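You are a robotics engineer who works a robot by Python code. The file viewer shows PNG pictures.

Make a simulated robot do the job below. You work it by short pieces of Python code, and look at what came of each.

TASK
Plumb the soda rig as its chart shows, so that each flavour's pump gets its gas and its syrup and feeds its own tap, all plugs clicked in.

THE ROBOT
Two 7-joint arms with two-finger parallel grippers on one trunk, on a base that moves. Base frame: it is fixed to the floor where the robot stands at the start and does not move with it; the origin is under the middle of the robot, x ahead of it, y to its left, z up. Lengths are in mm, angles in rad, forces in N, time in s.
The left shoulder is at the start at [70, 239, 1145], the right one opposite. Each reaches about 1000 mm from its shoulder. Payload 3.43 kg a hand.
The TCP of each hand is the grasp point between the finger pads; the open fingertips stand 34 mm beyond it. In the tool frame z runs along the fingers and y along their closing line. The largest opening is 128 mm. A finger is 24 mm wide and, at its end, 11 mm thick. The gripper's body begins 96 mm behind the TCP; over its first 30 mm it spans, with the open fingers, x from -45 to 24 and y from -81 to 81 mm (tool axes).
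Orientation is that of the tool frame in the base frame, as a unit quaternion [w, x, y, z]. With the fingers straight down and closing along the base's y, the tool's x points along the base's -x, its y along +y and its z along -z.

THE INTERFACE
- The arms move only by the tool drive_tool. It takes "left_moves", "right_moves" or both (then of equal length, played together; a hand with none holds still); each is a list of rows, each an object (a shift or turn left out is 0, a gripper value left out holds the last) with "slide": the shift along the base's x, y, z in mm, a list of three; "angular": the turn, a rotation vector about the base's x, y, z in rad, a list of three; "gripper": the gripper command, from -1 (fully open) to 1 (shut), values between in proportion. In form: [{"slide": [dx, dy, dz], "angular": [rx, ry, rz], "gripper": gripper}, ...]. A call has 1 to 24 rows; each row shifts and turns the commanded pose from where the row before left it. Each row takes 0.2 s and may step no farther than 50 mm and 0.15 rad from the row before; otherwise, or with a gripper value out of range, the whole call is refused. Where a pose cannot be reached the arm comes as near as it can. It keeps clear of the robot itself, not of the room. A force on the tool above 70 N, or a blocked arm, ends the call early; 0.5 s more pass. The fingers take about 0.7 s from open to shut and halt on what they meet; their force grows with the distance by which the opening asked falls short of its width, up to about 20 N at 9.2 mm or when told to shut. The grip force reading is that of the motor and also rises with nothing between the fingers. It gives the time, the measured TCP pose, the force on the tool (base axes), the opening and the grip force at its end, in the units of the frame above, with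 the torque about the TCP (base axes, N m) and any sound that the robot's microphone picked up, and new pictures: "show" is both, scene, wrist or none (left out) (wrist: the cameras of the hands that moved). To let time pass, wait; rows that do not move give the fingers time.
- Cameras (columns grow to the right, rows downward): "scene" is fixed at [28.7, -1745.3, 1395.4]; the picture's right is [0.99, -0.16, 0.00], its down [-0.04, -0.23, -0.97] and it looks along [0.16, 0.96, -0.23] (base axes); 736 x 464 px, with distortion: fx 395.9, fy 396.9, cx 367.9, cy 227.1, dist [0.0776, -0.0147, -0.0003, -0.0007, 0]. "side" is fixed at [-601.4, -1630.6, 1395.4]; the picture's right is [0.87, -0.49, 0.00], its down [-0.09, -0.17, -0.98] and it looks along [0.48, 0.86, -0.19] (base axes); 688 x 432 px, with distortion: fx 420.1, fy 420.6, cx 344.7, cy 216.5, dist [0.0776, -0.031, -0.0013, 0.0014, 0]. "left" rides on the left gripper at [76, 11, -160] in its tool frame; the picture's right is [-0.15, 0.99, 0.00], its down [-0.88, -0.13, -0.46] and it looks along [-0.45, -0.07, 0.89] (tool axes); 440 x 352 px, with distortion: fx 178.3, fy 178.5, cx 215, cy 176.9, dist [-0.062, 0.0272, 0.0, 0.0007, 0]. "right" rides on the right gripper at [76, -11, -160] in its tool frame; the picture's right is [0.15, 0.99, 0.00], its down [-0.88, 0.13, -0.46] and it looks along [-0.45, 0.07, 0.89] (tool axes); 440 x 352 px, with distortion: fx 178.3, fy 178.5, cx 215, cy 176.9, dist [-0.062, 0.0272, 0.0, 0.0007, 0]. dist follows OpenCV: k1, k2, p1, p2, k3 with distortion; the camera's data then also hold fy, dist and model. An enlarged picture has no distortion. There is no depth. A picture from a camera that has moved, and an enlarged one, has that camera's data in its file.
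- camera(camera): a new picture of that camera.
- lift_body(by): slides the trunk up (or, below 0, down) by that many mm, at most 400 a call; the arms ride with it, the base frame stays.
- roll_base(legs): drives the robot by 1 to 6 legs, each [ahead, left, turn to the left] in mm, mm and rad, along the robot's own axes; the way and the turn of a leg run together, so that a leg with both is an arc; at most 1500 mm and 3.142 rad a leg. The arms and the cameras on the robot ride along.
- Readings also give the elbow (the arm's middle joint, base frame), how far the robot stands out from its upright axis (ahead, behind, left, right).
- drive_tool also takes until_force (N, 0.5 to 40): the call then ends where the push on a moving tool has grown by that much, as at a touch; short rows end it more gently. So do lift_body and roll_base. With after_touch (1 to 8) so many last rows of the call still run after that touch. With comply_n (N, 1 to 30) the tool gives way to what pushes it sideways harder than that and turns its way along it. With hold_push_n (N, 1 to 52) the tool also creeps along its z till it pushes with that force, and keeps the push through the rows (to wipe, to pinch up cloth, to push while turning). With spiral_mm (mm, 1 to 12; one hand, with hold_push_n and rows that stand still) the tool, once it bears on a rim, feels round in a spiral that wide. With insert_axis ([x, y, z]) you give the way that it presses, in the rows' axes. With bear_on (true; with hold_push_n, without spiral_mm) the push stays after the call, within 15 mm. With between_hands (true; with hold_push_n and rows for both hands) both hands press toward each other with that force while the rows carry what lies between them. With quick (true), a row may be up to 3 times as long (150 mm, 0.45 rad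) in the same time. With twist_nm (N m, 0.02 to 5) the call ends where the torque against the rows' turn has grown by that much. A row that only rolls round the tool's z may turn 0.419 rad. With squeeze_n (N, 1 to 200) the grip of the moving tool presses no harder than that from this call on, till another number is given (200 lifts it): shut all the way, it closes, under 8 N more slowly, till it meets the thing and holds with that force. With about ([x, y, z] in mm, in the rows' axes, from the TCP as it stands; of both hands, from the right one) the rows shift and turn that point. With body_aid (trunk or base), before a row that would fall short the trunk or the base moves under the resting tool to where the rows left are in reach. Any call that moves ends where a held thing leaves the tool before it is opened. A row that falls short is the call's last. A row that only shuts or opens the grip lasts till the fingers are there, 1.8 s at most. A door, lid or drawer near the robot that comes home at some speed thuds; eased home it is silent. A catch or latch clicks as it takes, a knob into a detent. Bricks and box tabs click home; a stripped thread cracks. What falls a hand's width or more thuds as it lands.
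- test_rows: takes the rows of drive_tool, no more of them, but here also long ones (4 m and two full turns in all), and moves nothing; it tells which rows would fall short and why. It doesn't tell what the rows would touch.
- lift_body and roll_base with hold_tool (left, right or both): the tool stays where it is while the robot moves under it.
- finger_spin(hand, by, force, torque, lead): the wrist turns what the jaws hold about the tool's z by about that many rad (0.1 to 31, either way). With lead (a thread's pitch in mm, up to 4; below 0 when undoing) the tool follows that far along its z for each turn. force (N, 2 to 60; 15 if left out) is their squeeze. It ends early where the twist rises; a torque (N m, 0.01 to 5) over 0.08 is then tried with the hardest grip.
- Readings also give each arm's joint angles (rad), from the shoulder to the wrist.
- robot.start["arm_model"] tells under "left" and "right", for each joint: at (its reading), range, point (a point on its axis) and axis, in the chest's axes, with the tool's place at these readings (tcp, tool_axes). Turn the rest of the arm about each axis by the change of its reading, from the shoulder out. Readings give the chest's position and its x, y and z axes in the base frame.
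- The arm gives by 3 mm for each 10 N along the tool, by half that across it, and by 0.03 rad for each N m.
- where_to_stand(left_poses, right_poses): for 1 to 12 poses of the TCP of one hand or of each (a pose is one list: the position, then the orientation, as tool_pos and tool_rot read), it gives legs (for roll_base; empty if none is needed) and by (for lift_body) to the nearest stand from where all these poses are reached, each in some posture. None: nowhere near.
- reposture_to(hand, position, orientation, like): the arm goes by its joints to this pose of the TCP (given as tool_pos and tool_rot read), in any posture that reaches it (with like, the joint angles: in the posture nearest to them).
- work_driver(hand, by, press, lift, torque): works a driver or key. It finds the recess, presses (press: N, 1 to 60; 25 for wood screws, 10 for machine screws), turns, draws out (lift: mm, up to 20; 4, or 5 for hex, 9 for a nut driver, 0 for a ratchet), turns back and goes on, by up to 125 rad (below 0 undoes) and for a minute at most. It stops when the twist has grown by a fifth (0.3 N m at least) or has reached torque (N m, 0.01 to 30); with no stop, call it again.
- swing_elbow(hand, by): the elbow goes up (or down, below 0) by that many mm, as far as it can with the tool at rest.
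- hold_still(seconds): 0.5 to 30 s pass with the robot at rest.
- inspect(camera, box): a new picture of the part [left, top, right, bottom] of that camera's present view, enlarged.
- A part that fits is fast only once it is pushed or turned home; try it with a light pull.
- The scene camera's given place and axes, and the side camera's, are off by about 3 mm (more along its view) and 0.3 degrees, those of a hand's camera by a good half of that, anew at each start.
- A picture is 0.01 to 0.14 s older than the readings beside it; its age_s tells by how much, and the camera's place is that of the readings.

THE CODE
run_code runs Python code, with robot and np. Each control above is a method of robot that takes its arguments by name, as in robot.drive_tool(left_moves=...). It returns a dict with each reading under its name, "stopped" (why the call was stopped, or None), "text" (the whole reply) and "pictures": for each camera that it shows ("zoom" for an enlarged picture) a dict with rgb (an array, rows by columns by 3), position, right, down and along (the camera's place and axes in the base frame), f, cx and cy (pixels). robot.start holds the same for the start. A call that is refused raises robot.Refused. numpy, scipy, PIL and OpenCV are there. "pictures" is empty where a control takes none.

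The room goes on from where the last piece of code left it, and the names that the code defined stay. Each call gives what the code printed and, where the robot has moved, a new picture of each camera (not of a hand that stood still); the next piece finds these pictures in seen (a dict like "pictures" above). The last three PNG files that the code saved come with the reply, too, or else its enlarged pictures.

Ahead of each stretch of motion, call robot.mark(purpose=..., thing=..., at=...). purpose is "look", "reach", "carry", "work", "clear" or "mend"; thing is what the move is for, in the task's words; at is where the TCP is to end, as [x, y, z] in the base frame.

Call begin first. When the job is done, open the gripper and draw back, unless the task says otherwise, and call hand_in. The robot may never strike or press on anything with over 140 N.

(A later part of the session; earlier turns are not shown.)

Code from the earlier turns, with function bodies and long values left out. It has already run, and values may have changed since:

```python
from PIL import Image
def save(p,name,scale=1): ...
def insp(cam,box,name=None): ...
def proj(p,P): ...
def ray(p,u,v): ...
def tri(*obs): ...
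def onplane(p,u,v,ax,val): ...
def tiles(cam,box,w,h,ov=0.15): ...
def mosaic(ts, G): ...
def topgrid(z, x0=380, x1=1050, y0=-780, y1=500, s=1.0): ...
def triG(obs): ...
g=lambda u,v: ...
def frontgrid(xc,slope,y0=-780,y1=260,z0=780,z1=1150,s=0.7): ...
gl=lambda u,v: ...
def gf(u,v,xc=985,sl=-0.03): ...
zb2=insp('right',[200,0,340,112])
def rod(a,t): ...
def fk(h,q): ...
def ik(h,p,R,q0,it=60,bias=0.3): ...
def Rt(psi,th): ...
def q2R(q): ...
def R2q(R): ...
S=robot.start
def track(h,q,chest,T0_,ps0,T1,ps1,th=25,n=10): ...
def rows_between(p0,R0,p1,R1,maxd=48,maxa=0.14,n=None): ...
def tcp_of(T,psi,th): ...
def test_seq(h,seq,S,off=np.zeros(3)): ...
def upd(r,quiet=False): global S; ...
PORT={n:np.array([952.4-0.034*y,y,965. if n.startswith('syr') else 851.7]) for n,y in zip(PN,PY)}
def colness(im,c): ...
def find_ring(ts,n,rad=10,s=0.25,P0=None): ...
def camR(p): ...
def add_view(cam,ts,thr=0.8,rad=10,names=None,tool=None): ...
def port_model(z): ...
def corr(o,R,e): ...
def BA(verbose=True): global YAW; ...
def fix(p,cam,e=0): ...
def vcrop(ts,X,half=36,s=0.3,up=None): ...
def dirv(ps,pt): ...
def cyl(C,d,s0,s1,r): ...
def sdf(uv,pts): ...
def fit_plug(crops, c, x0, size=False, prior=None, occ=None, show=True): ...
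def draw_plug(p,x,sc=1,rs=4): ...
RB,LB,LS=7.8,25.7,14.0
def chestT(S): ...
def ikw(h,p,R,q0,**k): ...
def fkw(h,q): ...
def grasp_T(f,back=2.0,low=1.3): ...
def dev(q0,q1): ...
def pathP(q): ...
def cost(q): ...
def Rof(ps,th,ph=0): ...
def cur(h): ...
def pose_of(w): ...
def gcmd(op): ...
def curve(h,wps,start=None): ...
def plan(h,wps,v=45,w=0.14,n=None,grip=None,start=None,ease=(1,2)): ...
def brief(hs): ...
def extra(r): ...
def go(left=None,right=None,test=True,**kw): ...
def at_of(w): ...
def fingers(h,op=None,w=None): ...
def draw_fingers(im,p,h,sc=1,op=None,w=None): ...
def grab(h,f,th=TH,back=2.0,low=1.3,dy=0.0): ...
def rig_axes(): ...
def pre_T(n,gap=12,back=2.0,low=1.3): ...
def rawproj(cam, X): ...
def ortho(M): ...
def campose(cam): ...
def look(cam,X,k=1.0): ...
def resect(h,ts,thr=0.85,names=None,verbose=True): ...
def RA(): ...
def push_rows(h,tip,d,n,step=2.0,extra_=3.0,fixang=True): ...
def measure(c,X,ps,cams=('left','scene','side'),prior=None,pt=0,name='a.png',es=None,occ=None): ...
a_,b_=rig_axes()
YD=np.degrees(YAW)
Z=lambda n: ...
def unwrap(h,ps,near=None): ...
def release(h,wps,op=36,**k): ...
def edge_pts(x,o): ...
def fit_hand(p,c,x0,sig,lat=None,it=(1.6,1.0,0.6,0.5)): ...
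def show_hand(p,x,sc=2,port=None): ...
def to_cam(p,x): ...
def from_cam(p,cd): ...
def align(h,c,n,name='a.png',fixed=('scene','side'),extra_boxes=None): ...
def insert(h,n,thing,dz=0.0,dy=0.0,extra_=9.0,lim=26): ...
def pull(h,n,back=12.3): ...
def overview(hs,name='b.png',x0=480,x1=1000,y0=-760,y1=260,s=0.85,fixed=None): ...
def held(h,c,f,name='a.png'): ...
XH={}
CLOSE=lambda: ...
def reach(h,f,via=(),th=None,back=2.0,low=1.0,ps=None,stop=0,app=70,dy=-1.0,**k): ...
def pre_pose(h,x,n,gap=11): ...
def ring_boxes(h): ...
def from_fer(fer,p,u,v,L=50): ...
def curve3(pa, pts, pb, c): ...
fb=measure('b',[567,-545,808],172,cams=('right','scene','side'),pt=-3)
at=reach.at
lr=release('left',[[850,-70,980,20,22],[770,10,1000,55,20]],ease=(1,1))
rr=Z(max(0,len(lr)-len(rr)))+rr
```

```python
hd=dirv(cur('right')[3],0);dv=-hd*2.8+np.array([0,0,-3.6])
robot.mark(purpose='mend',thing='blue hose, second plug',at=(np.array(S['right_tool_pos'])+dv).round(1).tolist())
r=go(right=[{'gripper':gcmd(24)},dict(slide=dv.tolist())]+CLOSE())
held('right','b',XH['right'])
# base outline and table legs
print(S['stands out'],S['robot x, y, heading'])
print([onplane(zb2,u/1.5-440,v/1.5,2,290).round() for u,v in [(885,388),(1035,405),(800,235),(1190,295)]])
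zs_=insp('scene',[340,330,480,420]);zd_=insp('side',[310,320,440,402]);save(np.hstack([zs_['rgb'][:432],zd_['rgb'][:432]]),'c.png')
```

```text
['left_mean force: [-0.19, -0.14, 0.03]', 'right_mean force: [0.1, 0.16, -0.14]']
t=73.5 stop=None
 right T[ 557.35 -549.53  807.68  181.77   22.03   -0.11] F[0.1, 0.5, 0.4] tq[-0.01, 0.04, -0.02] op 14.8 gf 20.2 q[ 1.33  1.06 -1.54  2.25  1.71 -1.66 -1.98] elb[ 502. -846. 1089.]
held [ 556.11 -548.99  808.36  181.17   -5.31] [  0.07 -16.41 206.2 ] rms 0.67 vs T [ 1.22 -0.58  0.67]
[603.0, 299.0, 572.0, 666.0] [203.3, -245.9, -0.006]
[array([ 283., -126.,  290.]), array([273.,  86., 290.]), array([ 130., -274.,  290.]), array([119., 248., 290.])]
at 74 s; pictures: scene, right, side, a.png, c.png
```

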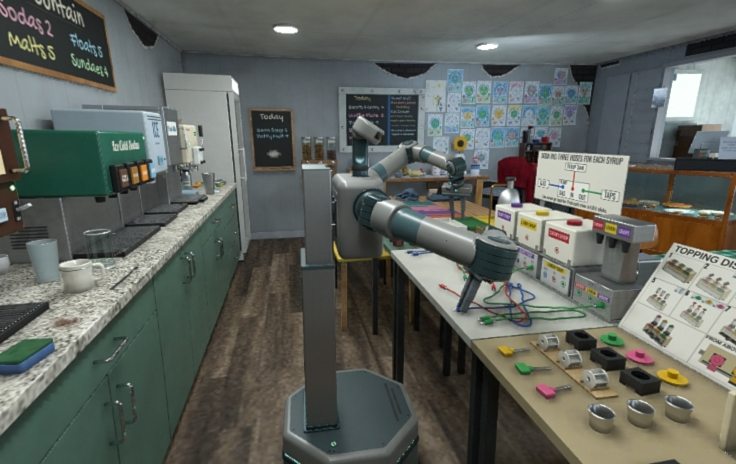

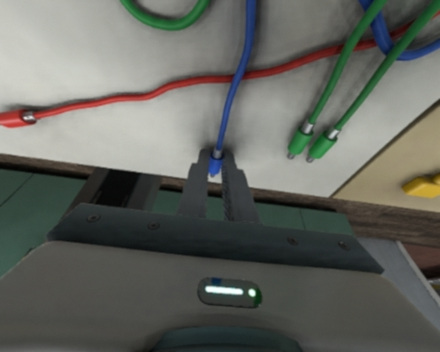

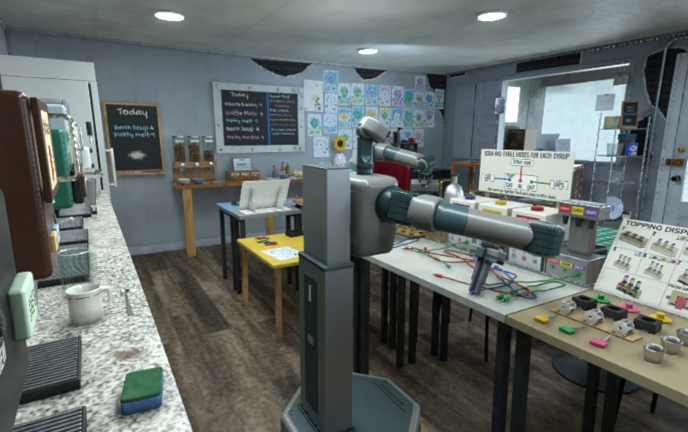

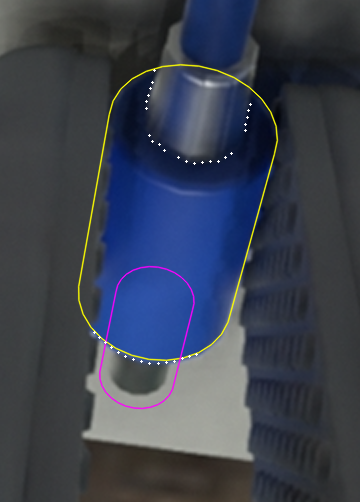

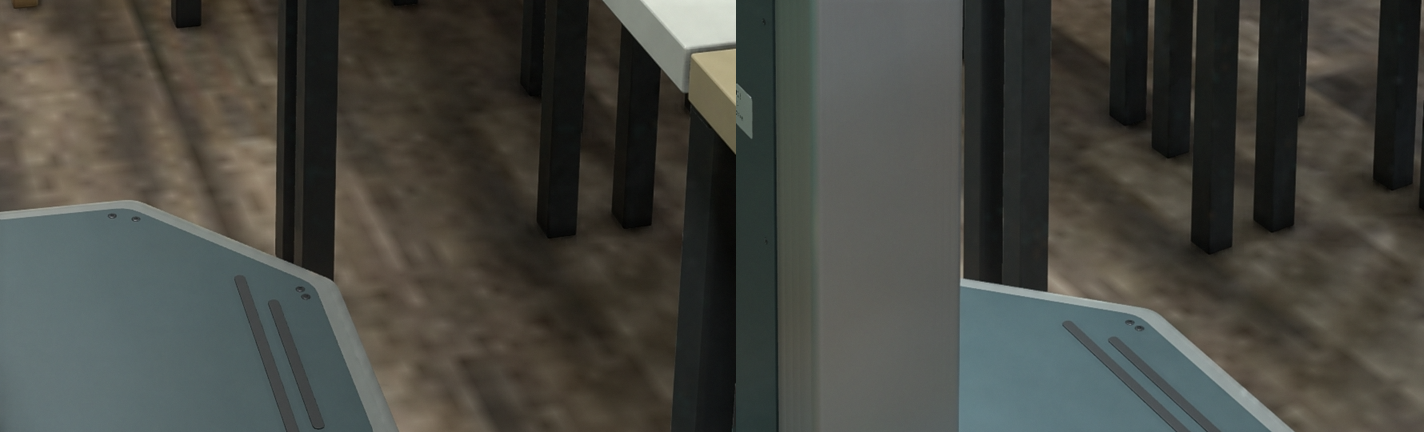

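```python
def vline(pa,ua,va,pb,ub,vb):
    o1,d1=ray(pa,ua,va);o2,d2=ray(pb,ub,vb);t=np.linalg.solve(np.c_[d1[:2],-d2[:2]],(o2-o1)[:2]);return (o1+t[0]*d1).round()
print('leg near corner',vline(fix(zs_,'scene'),304,150,fix(zd_,'side'),1018-736,150))
fr=measure('r',[779,-2,810],63,cams=('left','scene','side'),pt=-5)
```

```text
leg near corner [521. 177. 189.]
fit [780.57  -2.62 807.63  66.31 -17.22] 0.51
at 74 s; pictures: a.png
```

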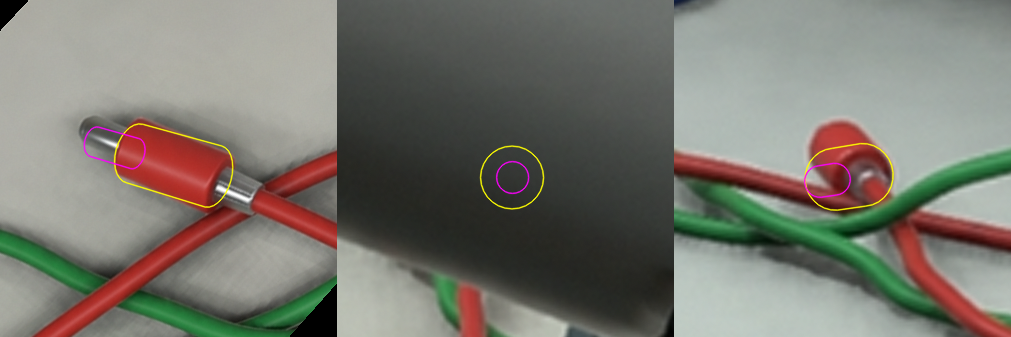

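```python
def refit(c,cr,clicks,tipclick,fit=True,name='a.png',prior=[3,3,3,.3,.3]):
    fer,e=tri(*[(cr[i],u,v) for i,(u,v) in clicks.items()])
    cand=from_fer(fer,cr[0],*tipclick);x0=min(cand,key=lambda x:abs(x[4]));print('ferrule',fer,e,'start',x0)
    use=[cr[i] for i in clicks]
    f=fit_plug(use,c,x0,prior=prior)[0] if fit else np.r_[x0,RB,LB]
    print('fit',f[:5]);save(np.hstack([draw_plug(p,f) for p in use]),name);return f
fr=refit('r',measure.cr,{0:(257,199),2:(200,182)},(83,128))
```

```text
ferrule [768.92 -25.45 813.07] [0.44, 0.44] start [778.84  -4.69 812.87  64.46  -0.51]
fit [779.45  -3.91 811.05  62.37   2.19]
at 74 s; pictures: a.png
```

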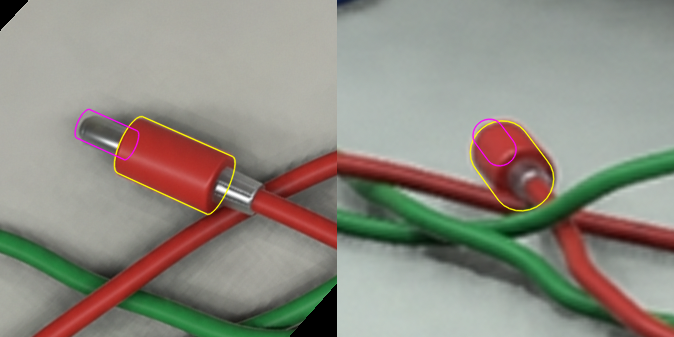

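```python
CSTAR={'right':np.array([0.2,-16.0,207.5]),'left':np.array([0.8,-17.3,207.7])}
def near(h,c,f,name='a.png',zsig=0.1,ptsig=1.5):
    # refit from the near stop; the height is kept
    z=fix(look(h,f[:3]),h);cw=vcrop([z],f[:3],half=30,s=0.2)
    x,e=fit_plug([cw],c,f[:5],prior=[0,0,3/zsig,0,3/ptsig],occ=[fingers(h)]);near.z=z
    print('near',x[:5],round(e,2),'shift',x[:5]-f[:5]);save(draw_fingers(draw_plug(z,x,1.5),z,h,1.5),name);return x
def final(h,x,th=None,dup=0.0,dback=0.0):
    # last step, worked out in the hand camera's frame
    z=near.z;w=cur(h);th=w[4] if th is None else th;R0=Rof(*w[3:6]);R1=Rof(unwrap(h,x[3]),th);dR=R1@R0.T
    G=z['position']+camR(z)@CSTAR[h]           # where a well held barrel would be now
    tgt=x[:3]+np.array([0,0,dup])-dirv(x[3],0)*dback
    T1=tgt+dR@(w[:3]-G);print('T aim',T1,'corner z',(T1[2]-12*np.sin(np.radians(th))).round(1))
    return plan(h,[[*T1,unwrap(h,x[3]),th]],v=14,ease=(0,1))+CLOSE()
fr[2]=812.0;fr[4]=1
lr=reach('left',fr,th=21,stop=22,app=70,grip=(29,0.2),v=40)
robot.mark(purpose='reach',thing='red hose plug',at=reach.at)
r=go(left=lr)
x=near('left','r',fr)
```

```text
t=75.4 stop=None
 left T[775.68  -8.48 830.97  62.58  21.07   0.28] F[-0.3, -0.4, -0.4] tq[0.01, 0.01, 0.02] op 29.2 gf 0.0 q[ 1.81  0.58 -2.07  2.02 -1.76  1.46 -0.61] elb[ 641.  202. 1222.]
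near [780.83  -3.47 811.99  63.22  -0.12] 0.22 shift [ 1.38  0.44 -0.01  0.85 -1.12]
at 75 s; pictures: scene, left, side, a.png
```

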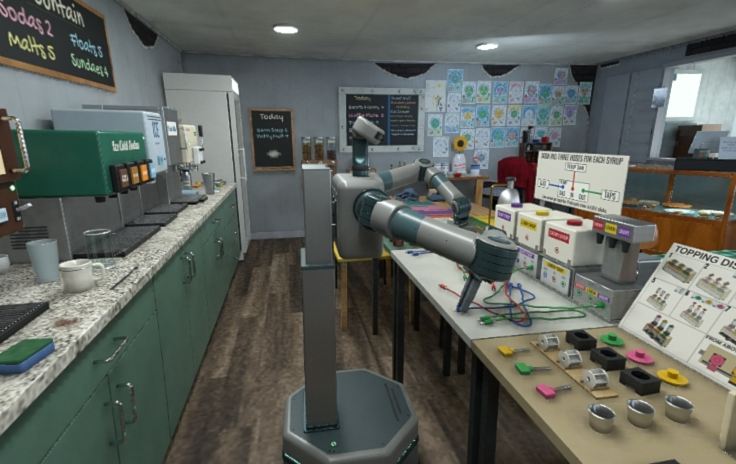

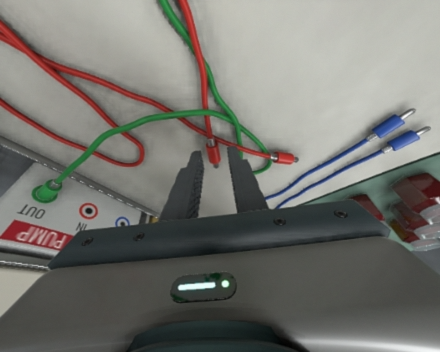

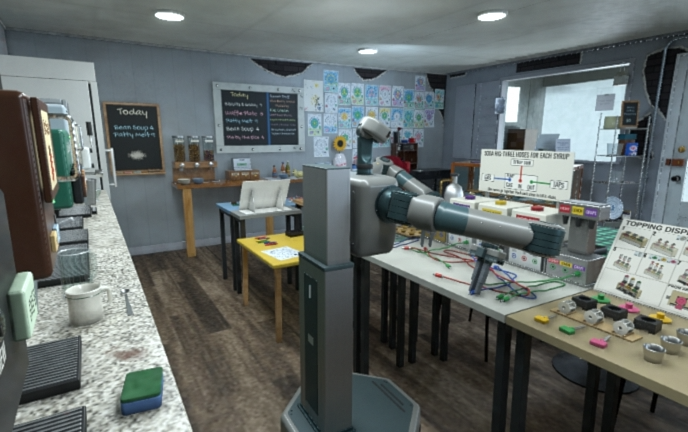

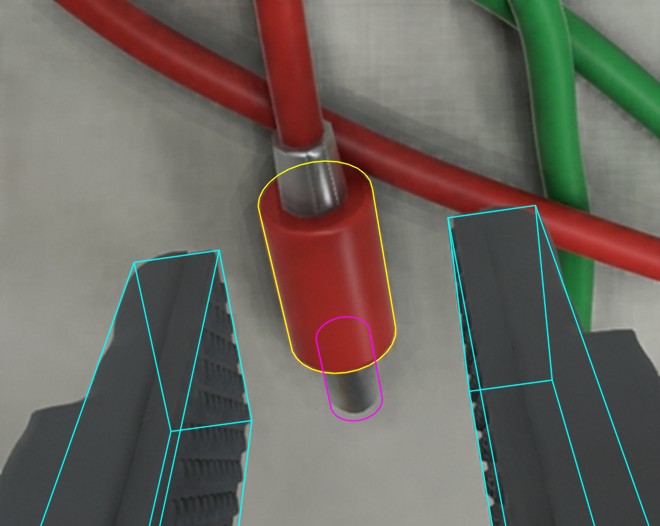

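```python
r=go(left=final('left',x,dup=0.0))
held('left','r',x,name='b.png')
cs=vcrop([fix(look('side',x[:3]),'side')],x[:3],half=37.6,s=0.15,up=[0,0,1])
save(np.hstack([np.array(Image.open('b.png')),np.pad(draw_plug(cs,XH['left']),((0,1),(0,0),(0,0)))]),'b.png')
```

```text
T aim [779.28  -6.28 809.12] corner z 804.8
['left_mean force: [-0.02, -0.24, 1.39]', 'right_mean force: [-0.31, -0.18, -0.09]']
t=76.9 stop=None
 left T[779.43  -8.67 809.72  63.37  21.28   0.01] F[0.1, 0.7, 2.6] tq[0.01, -0.02, -0.02] op 14.6 gf 19.9 q[ 1.77  0.58 -2.08  2.   -1.81  1.44 -0.59] elb[ 644.  198. 1204.]
held [779.79  -6.69 812.    64.03  -4.44] [  1.15 -18.73 206.53] rms 0.54 vs T [1.93 0.56 2.28]
at 77 s; pictures: scene, left, side, b.png
```

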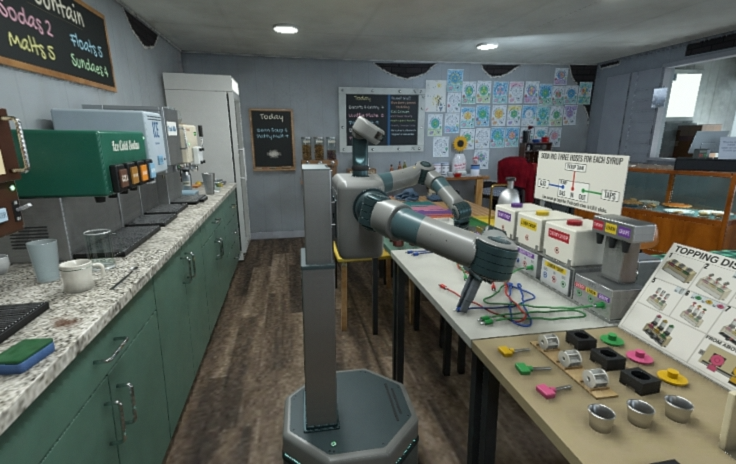

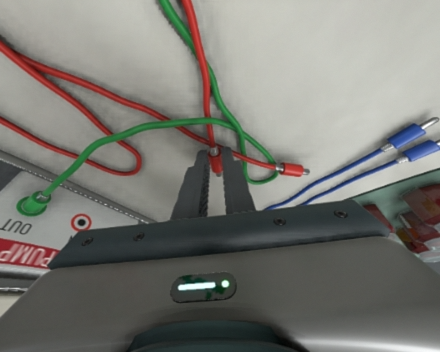

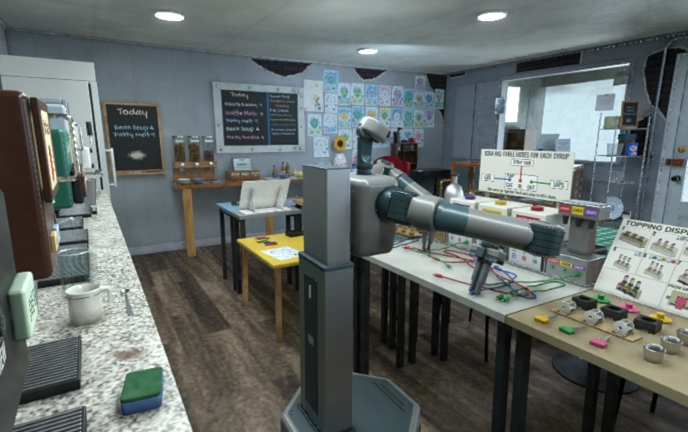

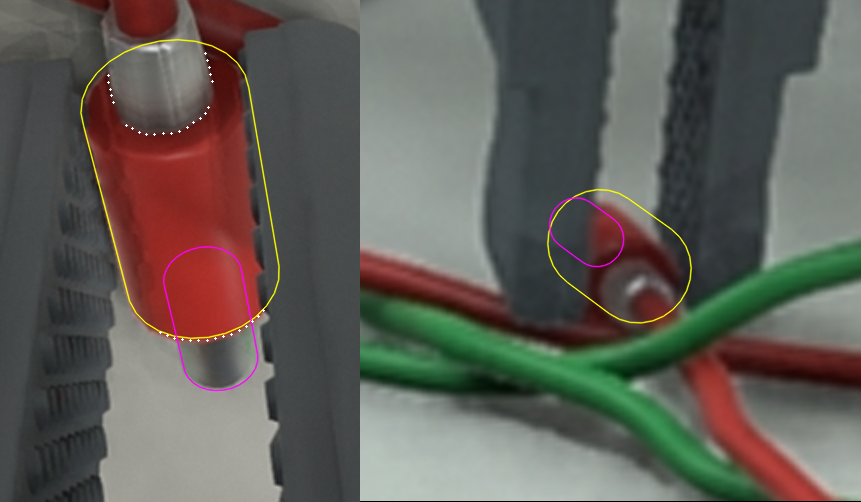

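```python
x[2]=810.0
held('left','r',x,name='b.png')
wp=pre_pose('left',XH['left'],'Cin');w0=cur('left');print(wp)
lr=plan('left',[[w0[0]+3,w0[1]+3,880,58,22],[840,-25,900,20,23],[*(wp[:3]-a_*45+[0,0,6]),4,wp[4]],wp],v=40,ease=(1,2))
robot.mark(purpose='carry',thing='red hose plug to the cherry pump IN',at=at_of(wp))
r=go(left=lr)
x=align('left','r','Cin',extra_boxes=ring_boxes('left'))
```

```text
held [780.81  -4.92 810.    64.18  -3.53] [  1.22 -18.87 209.38] rms 0.71 vs T [3.97 0.44 0.29]
[920.02 -54.82 849.05   1.7   24.8 ]
t=79.8 stop=None
 left T[920.54 -53.65 850.27   1.8   24.96  -0.16] F[0.4, -0.8, -0.6] tq[0.02, -0.01, 0.03] op 14.6 gf 20.3 q[ 1.8   0.61 -2.04  1.79 -1.91  1.05 -1.8 ] elb[ 633.  211. 1216.]
resect ['gasG', 'gasC', 'gasL', 'Cgas', 'Gin'] [ 1.5  -0.84  0.57] [ 0.4  -0.93 -0.42] rms 0.31
carried [-11.11   1.6    0.61] [ 2.83 -0.01] | refit tip [-11.39   1.59   0.69] [2.92 0.14] rms 0.6
at 80 s; pictures: scene, left, side, b.png, a.png
```

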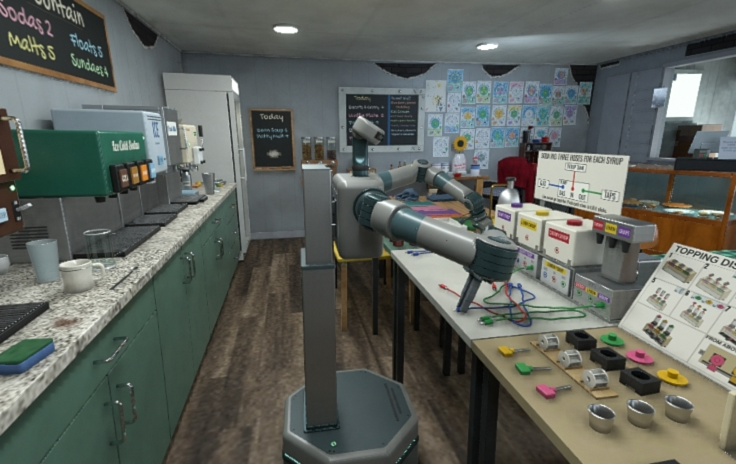

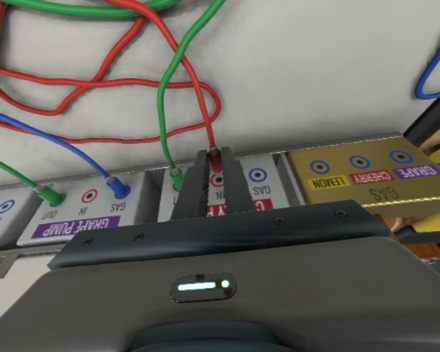

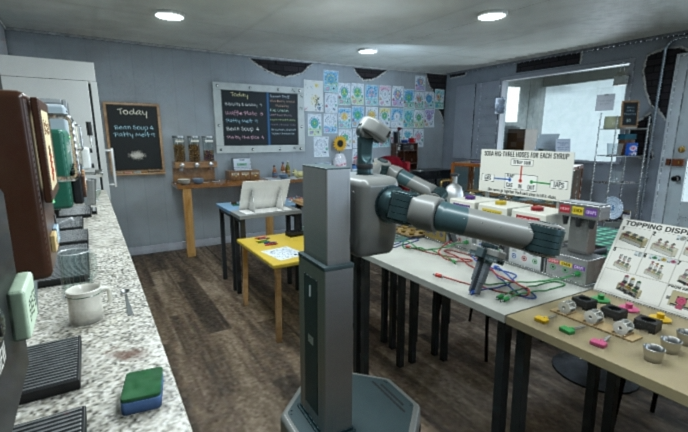

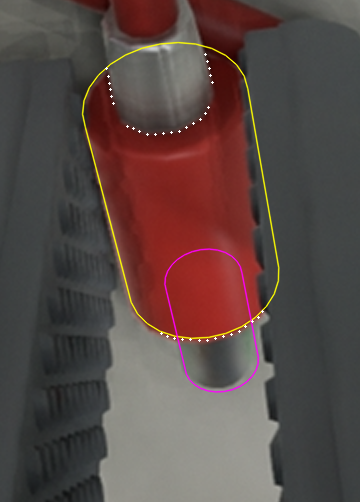

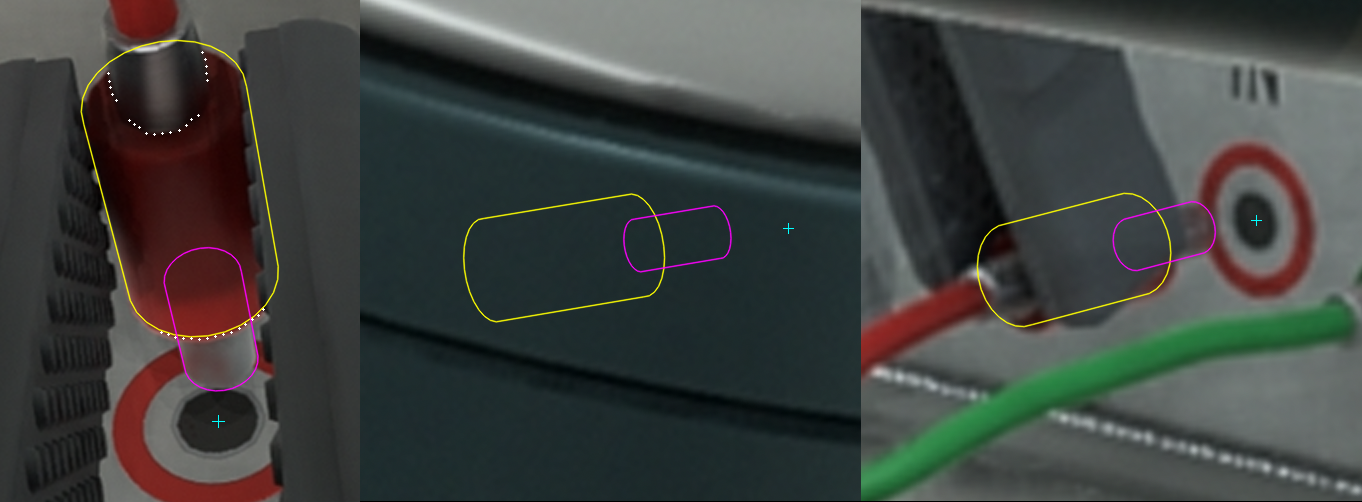

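```python
insert('left','Cin','red plug into the cherry pump IN port',dz=-0.5)
save(insp('side',[375,232,555,312]),'c.png',1.8)
```

```text
['heard: snap']
t=82.9 stop=None
 left T[944.6  -54.49 848.97   0.34  22.84   0.05] F[-20.8, 1.3, 2.5] tq[0.02, 0.58, 0.07] op 14.7 gf 20.2 q[ 1.79  0.57 -2.04  1.65 -1.8   1.03 -1.95] elb[ 644.  197. 1209.]
moved [24.02 -1.56 -1.31] need 25.4
t=83.8 stop=None
 left T[945.99 -53.92 849.46   0.4   24.49  -0.2 ] F[2.4, 1.4, 0.5] tq[-0.01, -0.01, 0.07] op 14.6 gf 20.2 q[ 1.79  0.59 -2.05  1.69 -1.85  1.02 -1.9 ] elb[ 641.  199. 1214.]
pull 2.4 N, moved [1.41 0.53 0.49]
at 84 s; pictures: scene, left, side, a.png, c.png
```

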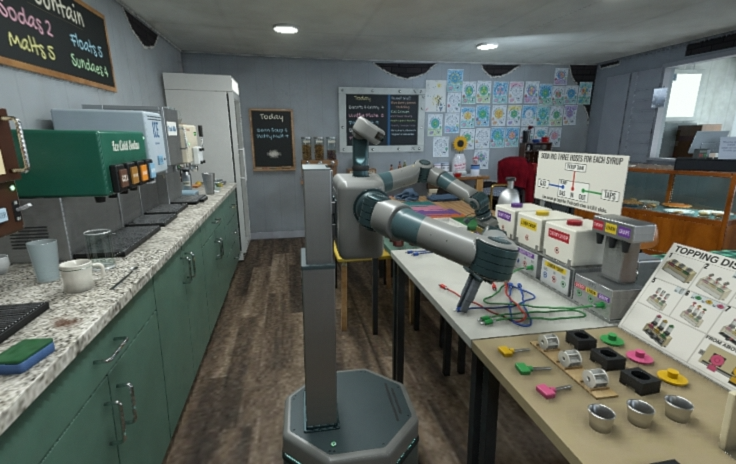

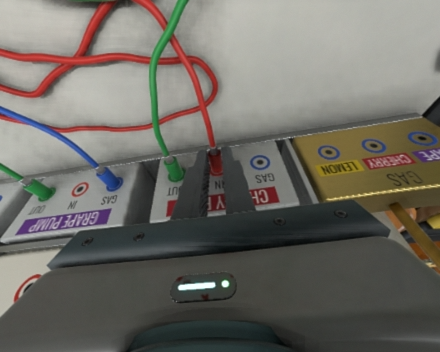

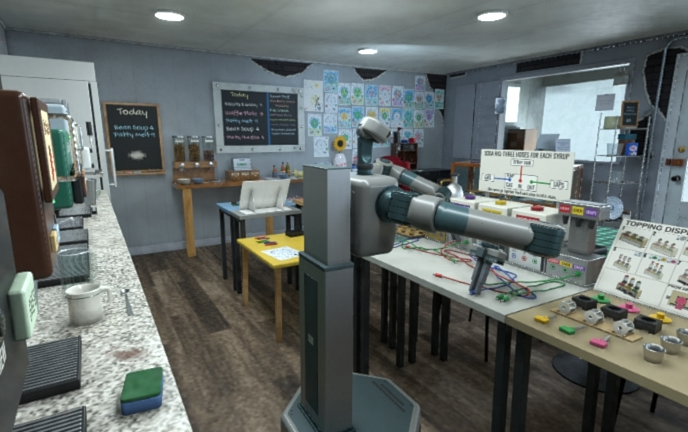

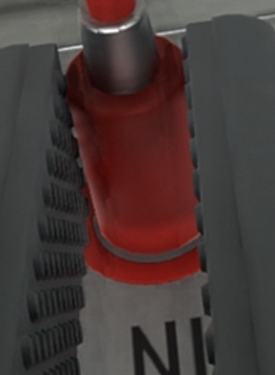

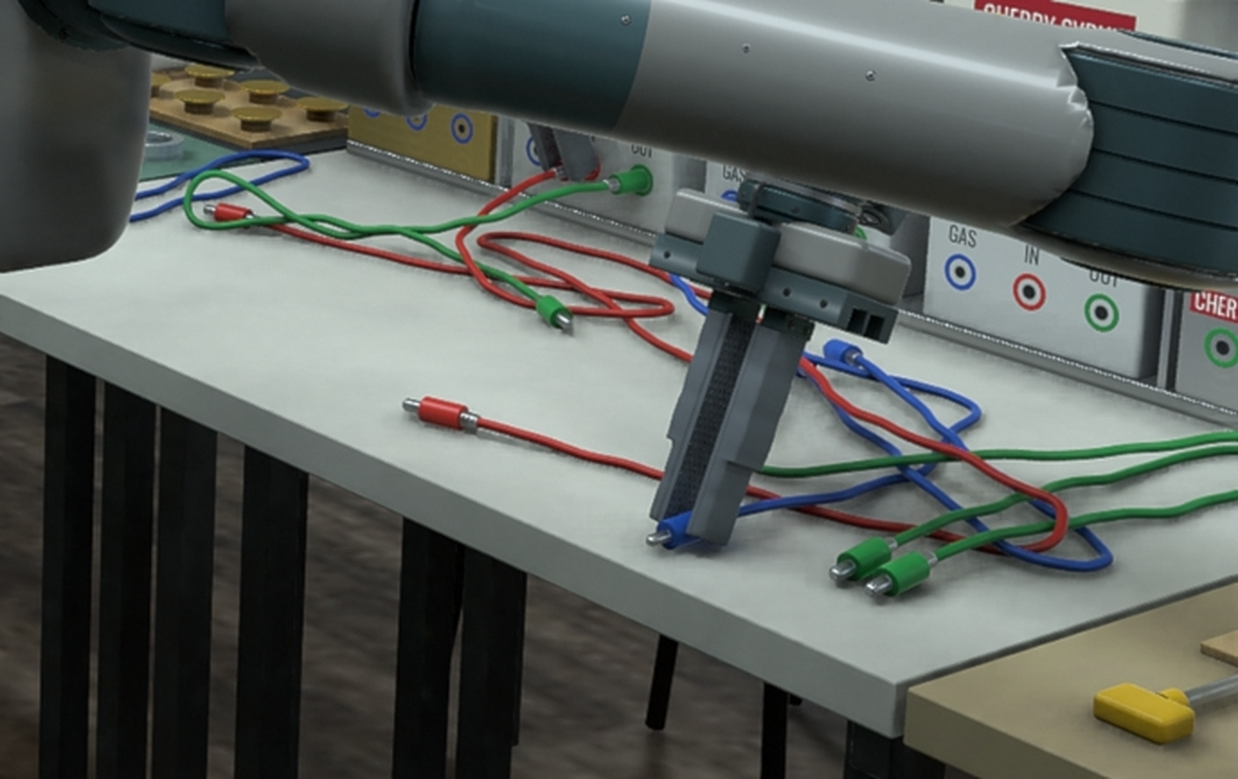

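```python
pull('left','Cin',2.5)
def seat(h,c,n):
    zw=[insp(h,b) for b in [[180,140,253,198]]+ring_boxes(h)];e=resect(h,zw,verbose=False);zf=fix(zw[0],h,e)
    x0=np.r_[PORT[n]-a_*13,YD,0];x=fit_hand(zf,c,x0,[10,10,0.1,3,3]);print(n,'front face rel',RA().T@(x[:3]+13*dirv(x[3],x[4])-PORT[n]),x[3:5]);return show_hand(zf,x,port=n)
save(seat('left','r','Cin'),'a.png')
```

```text
t=84.4 stop=None
 left T[945.87 -53.69 849.64   0.34  24.82   0.04] F[8.7, 0.3, -0.6] tq[0.0, -0.2, 0.05] op 14.6 gf 20.1 q[ 1.8   0.59 -2.05  1.7  -1.87  1.02 -1.89] elb[ 636.  204. 1213.]
pull 8.7 N, moved [-0.11  0.24  0.18]
HOLDS ['tapG', 'Gout', 'Ggas', 'Cout', 'Cin']
Cin front face rel [-1.43  0.02  0.18] [1.23 0.79]
at 85 s; pictures: scene, side, a.png
```

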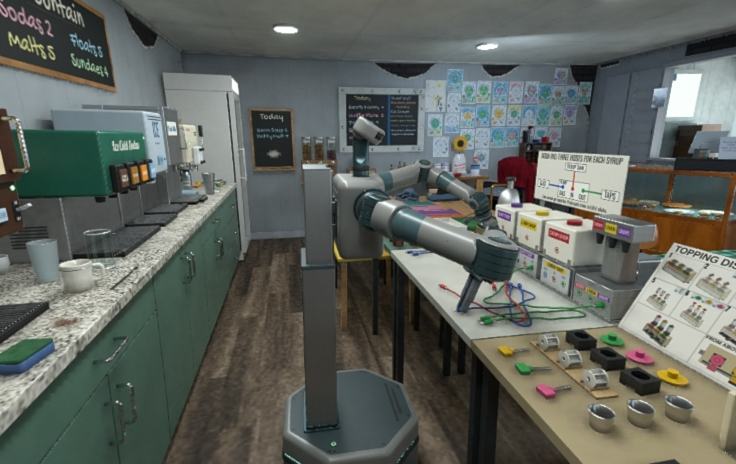

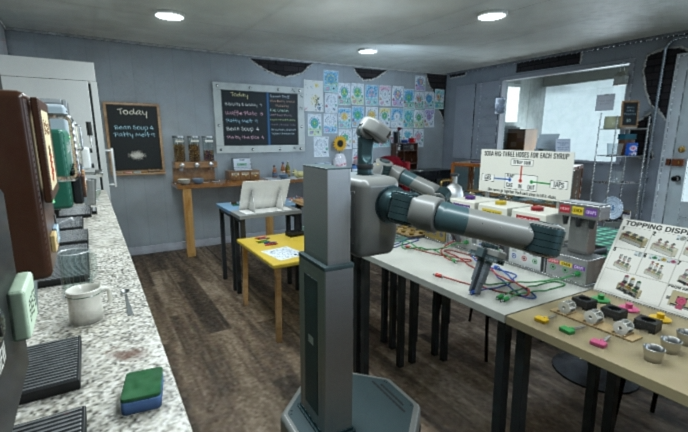

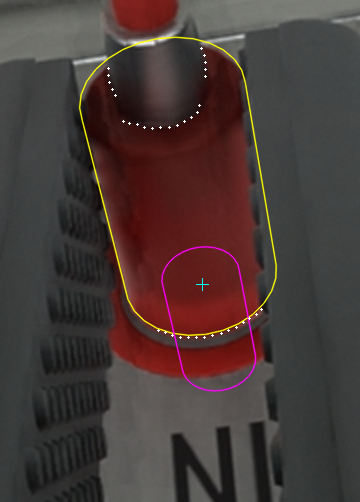

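```python
rr=plan('right',[[545,-525,890,168,23],[565,-390,960,125,24],[660,-210,970,65,25]],v=40,w=0.14,ease=(1,2))
lr=release('left',[[830,20,1000,15,22],[740,150,1020,30,20]],ease=(1,2))
wp=pre_pose('right',XH['right'],'gasG');WPG=wp
robot.mark(purpose='carry',thing='blue hose plug to the GRAPE gas port',at=at_of(wp))
r=go(left=lr,right=rr)
save(insp('side',[400,232,580,312]),'c.png',1.8)
save(insp('scene',[440,240,580,320]),'b.png',1.6)
```

```text
t=90.1 stop=None
 left T[ 736.38  150.66 1020.06   30.19   19.54   -0.51] F[0.8, 0.1, -1.3] tq[0.02, -0.01, -0.03] op 35.7 gf 0.1 q[ 2.28  1.14 -2.04  2.19 -1.58  1.53 -1.63] elb[ 438.  370. 1268.]
 right T[ 658.74 -209.88  969.36   65.14   24.89    0.14] F[-0.9, 1.3, 0.5] tq[0.04, -0.04, 0.02] op 14.7 gf 20.3 q[ 1.73  0.46 -1.52  2.29  1.47 -1.24  0.74] elb[ 662. -649. 1209.]
at 91 s; pictures: scene, right, left, side, c.png, b.png
```

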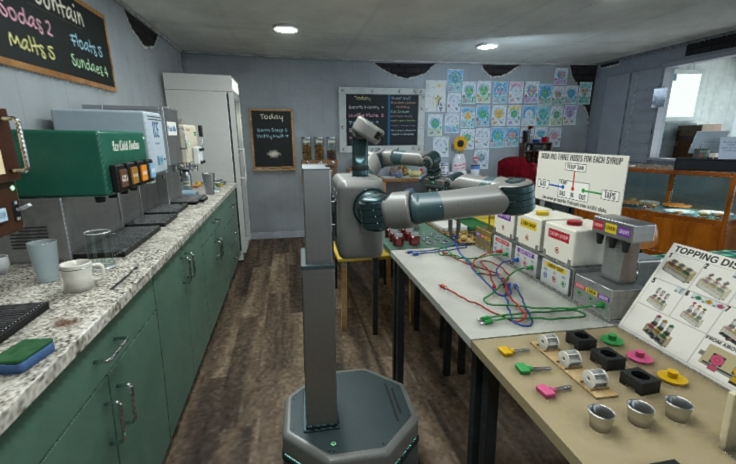

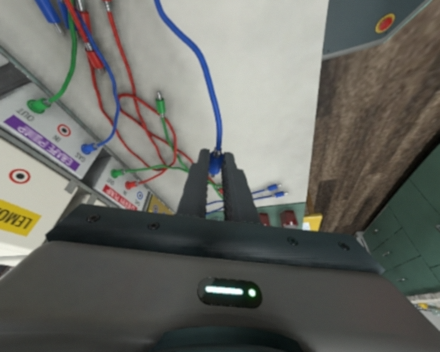

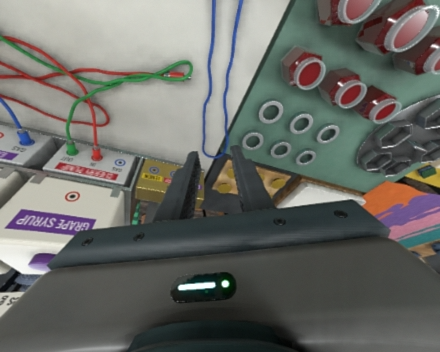

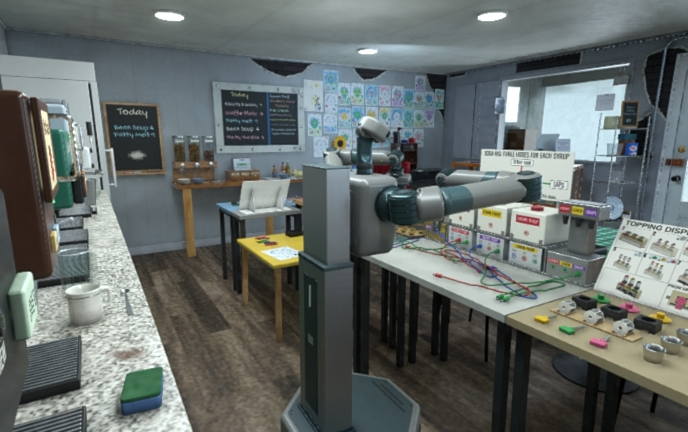

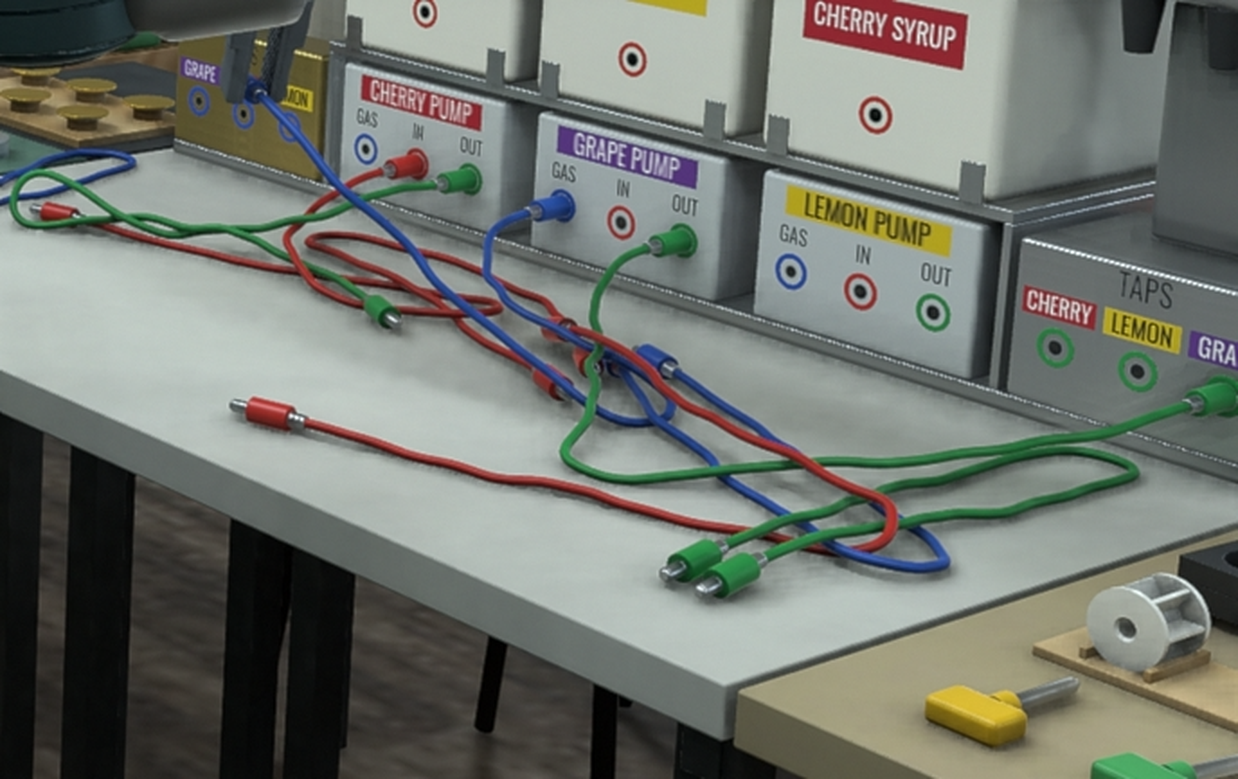

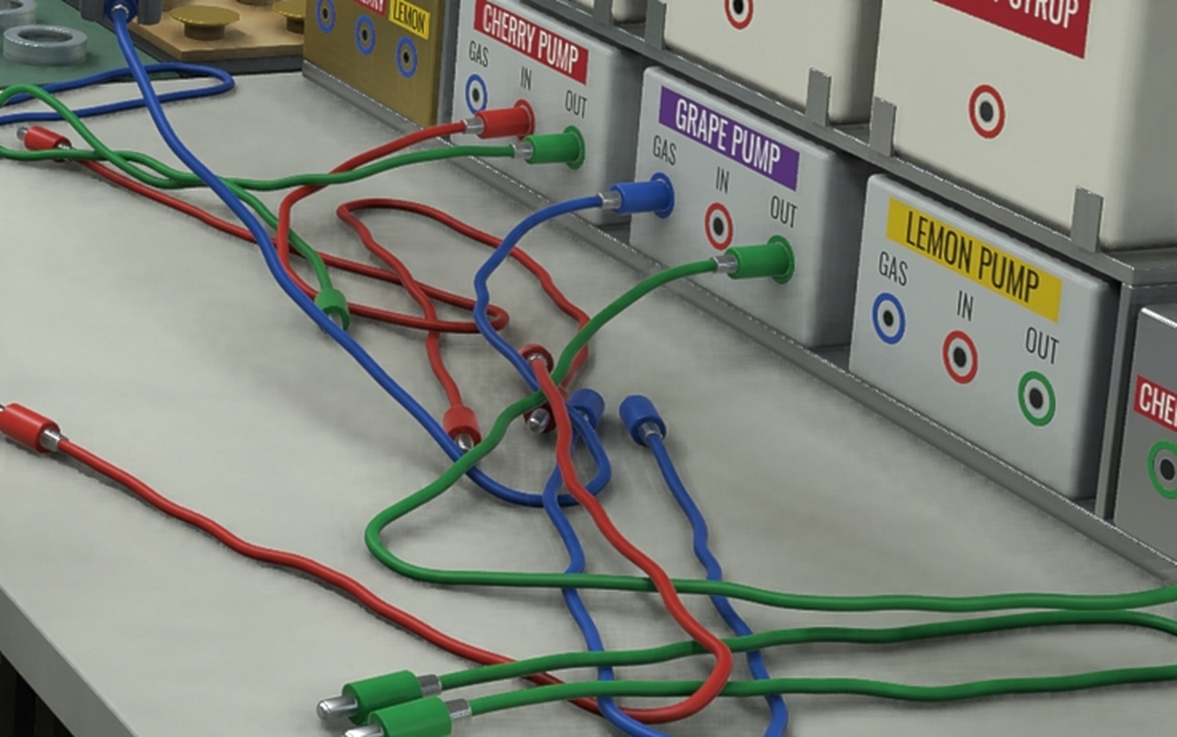

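```python
r=upd(robot.roll_base(legs=[[-12,278,0]],until_force=8),quiet=True);print(extra(r),brief(['left','right']),S['robot x, y, heading'])
save(insp('side',[385,225,565,305]),'c.png',1.8)
save(insp('scene',[440,240,580,320]),'b.png',1.6)
```

```text
[] t=97.2 stop=None
 left T[ 723.78  429.47 1019.46   30.34   19.55   -0.53] F[0.0, 0.5, 0.1] tq[0.0, -0.02, 0.03] op 35.7 gf 0.0 q[ 2.28  1.14 -2.04  2.19 -1.58  1.53 -1.63] elb[ 428.  646. 1269.]
 right T[648.23  68.63 970.46  65.31  24.89   0.1 ] F[0.3, -0.4, 0.2] tq[-0.01, -0.04, 0.02] op 14.7 gf 20.1 q[ 1.73  0.46 -1.52  2.29  1.47 -1.24  0.74] elb[ 655. -369. 1213.] [191.2, 26.0, -0.003]
at 97 s; pictures: scene, right, left, side, c.png, b.png
```

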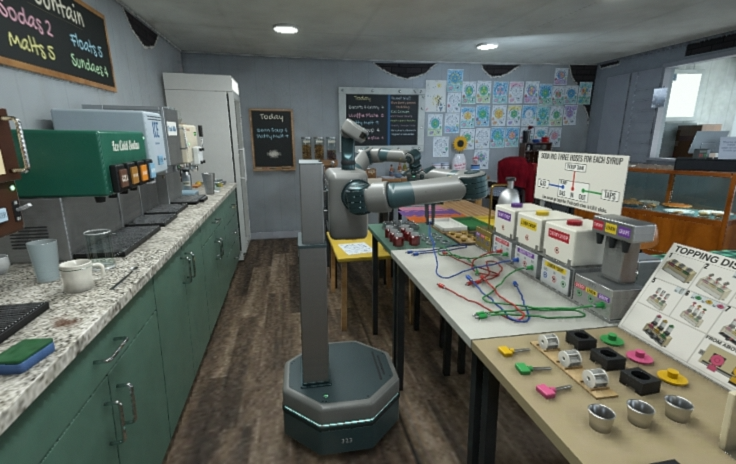

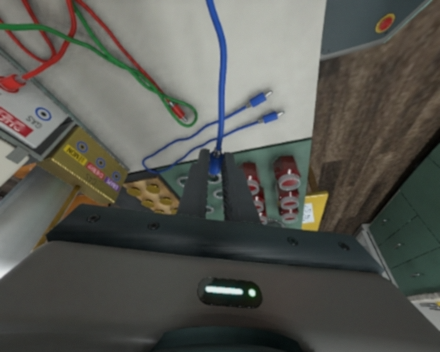

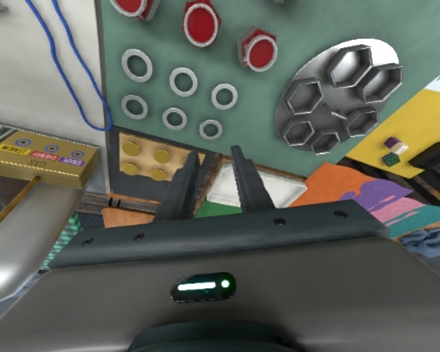

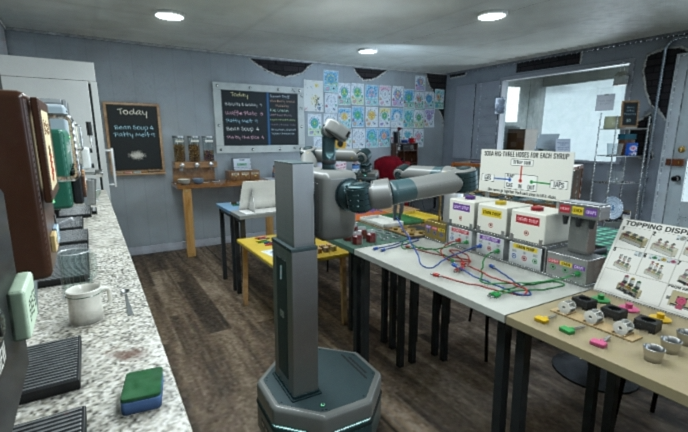

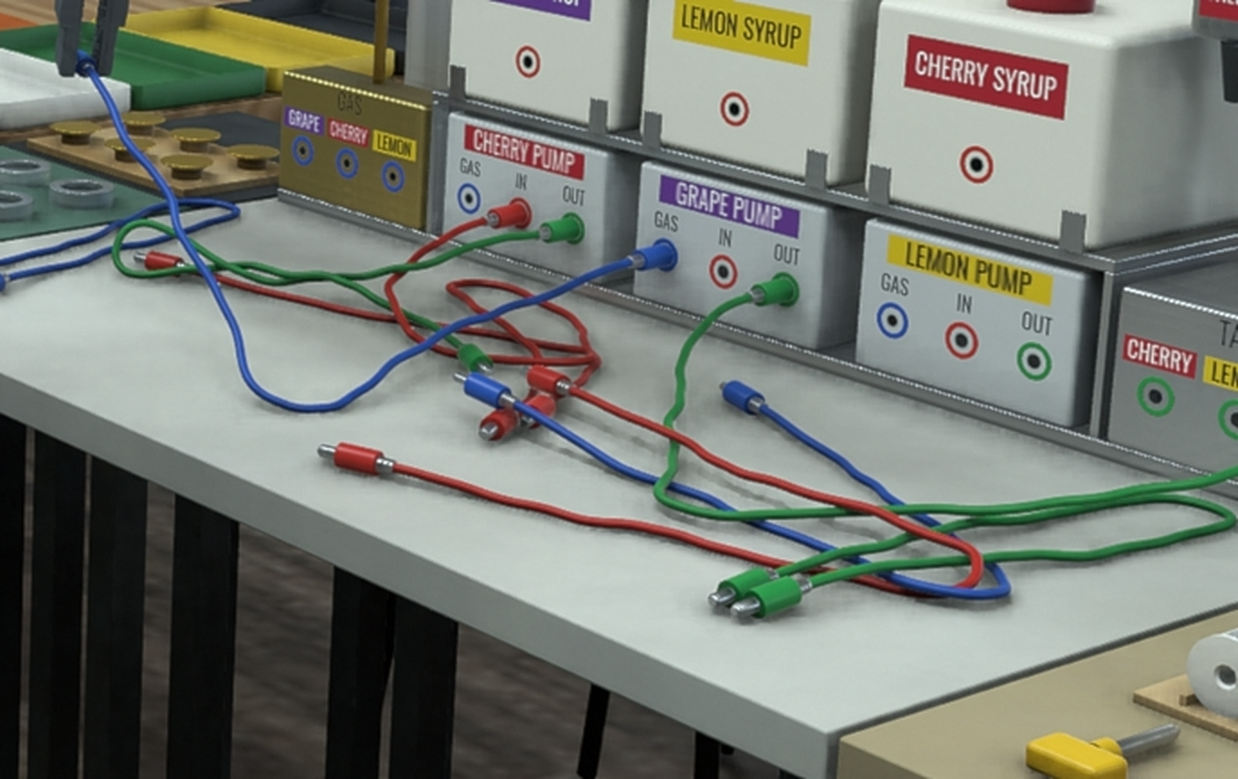

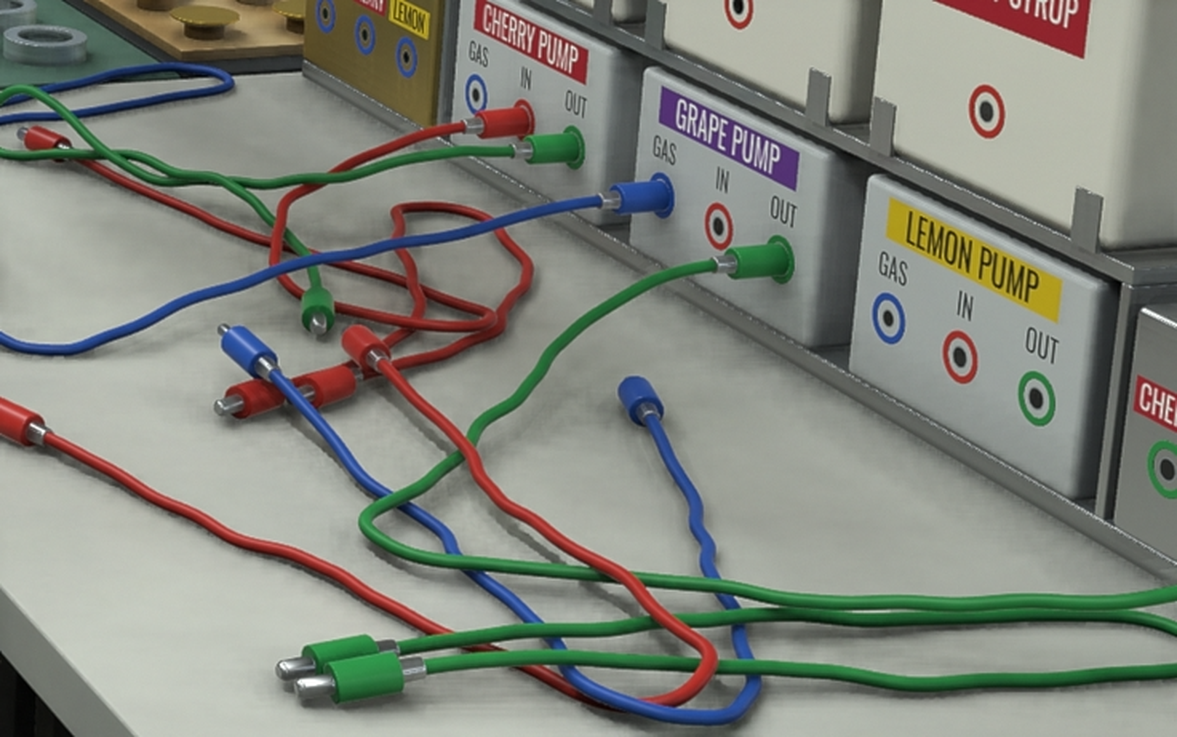

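```python
wp=WPG
rr=plan('right',[[770,160,1000,25,26],[*(wp[:3]-a_*55+[0,0,25]),5,wp[4]],wp],v=40,ease=(1,2))
r=go(right=rr)
x=align('right','b','gasG',extra_boxes=ring_boxes('right'))
```

```text
t=100.2 stop=None
 right T[915.34 183.32 846.12   1.66  27.41  -0.05] F[-0.6, 0.3, -0.2] tq[-0.02, 0.01, 0.02] op 14.7 gf 20.0 q[ 1.59 -0.09 -1.75  1.27  1.16 -1.31  1.43] elb[ 681. -138. 1140.]
resect ['gasC', 'gasL', 'Cgas'] [ 0.91  0.21 -0.32] [-0.13  0.14 -0.6 ] rms 0.27
carried [-11.89  -1.39  -0.34] [0.84 0.13] | refit tip [-12.28  -0.59  -0.47] [ 2.01 -0.1 ] rms 0.6
at 101 s; pictures: scene, right, side, a.png
```

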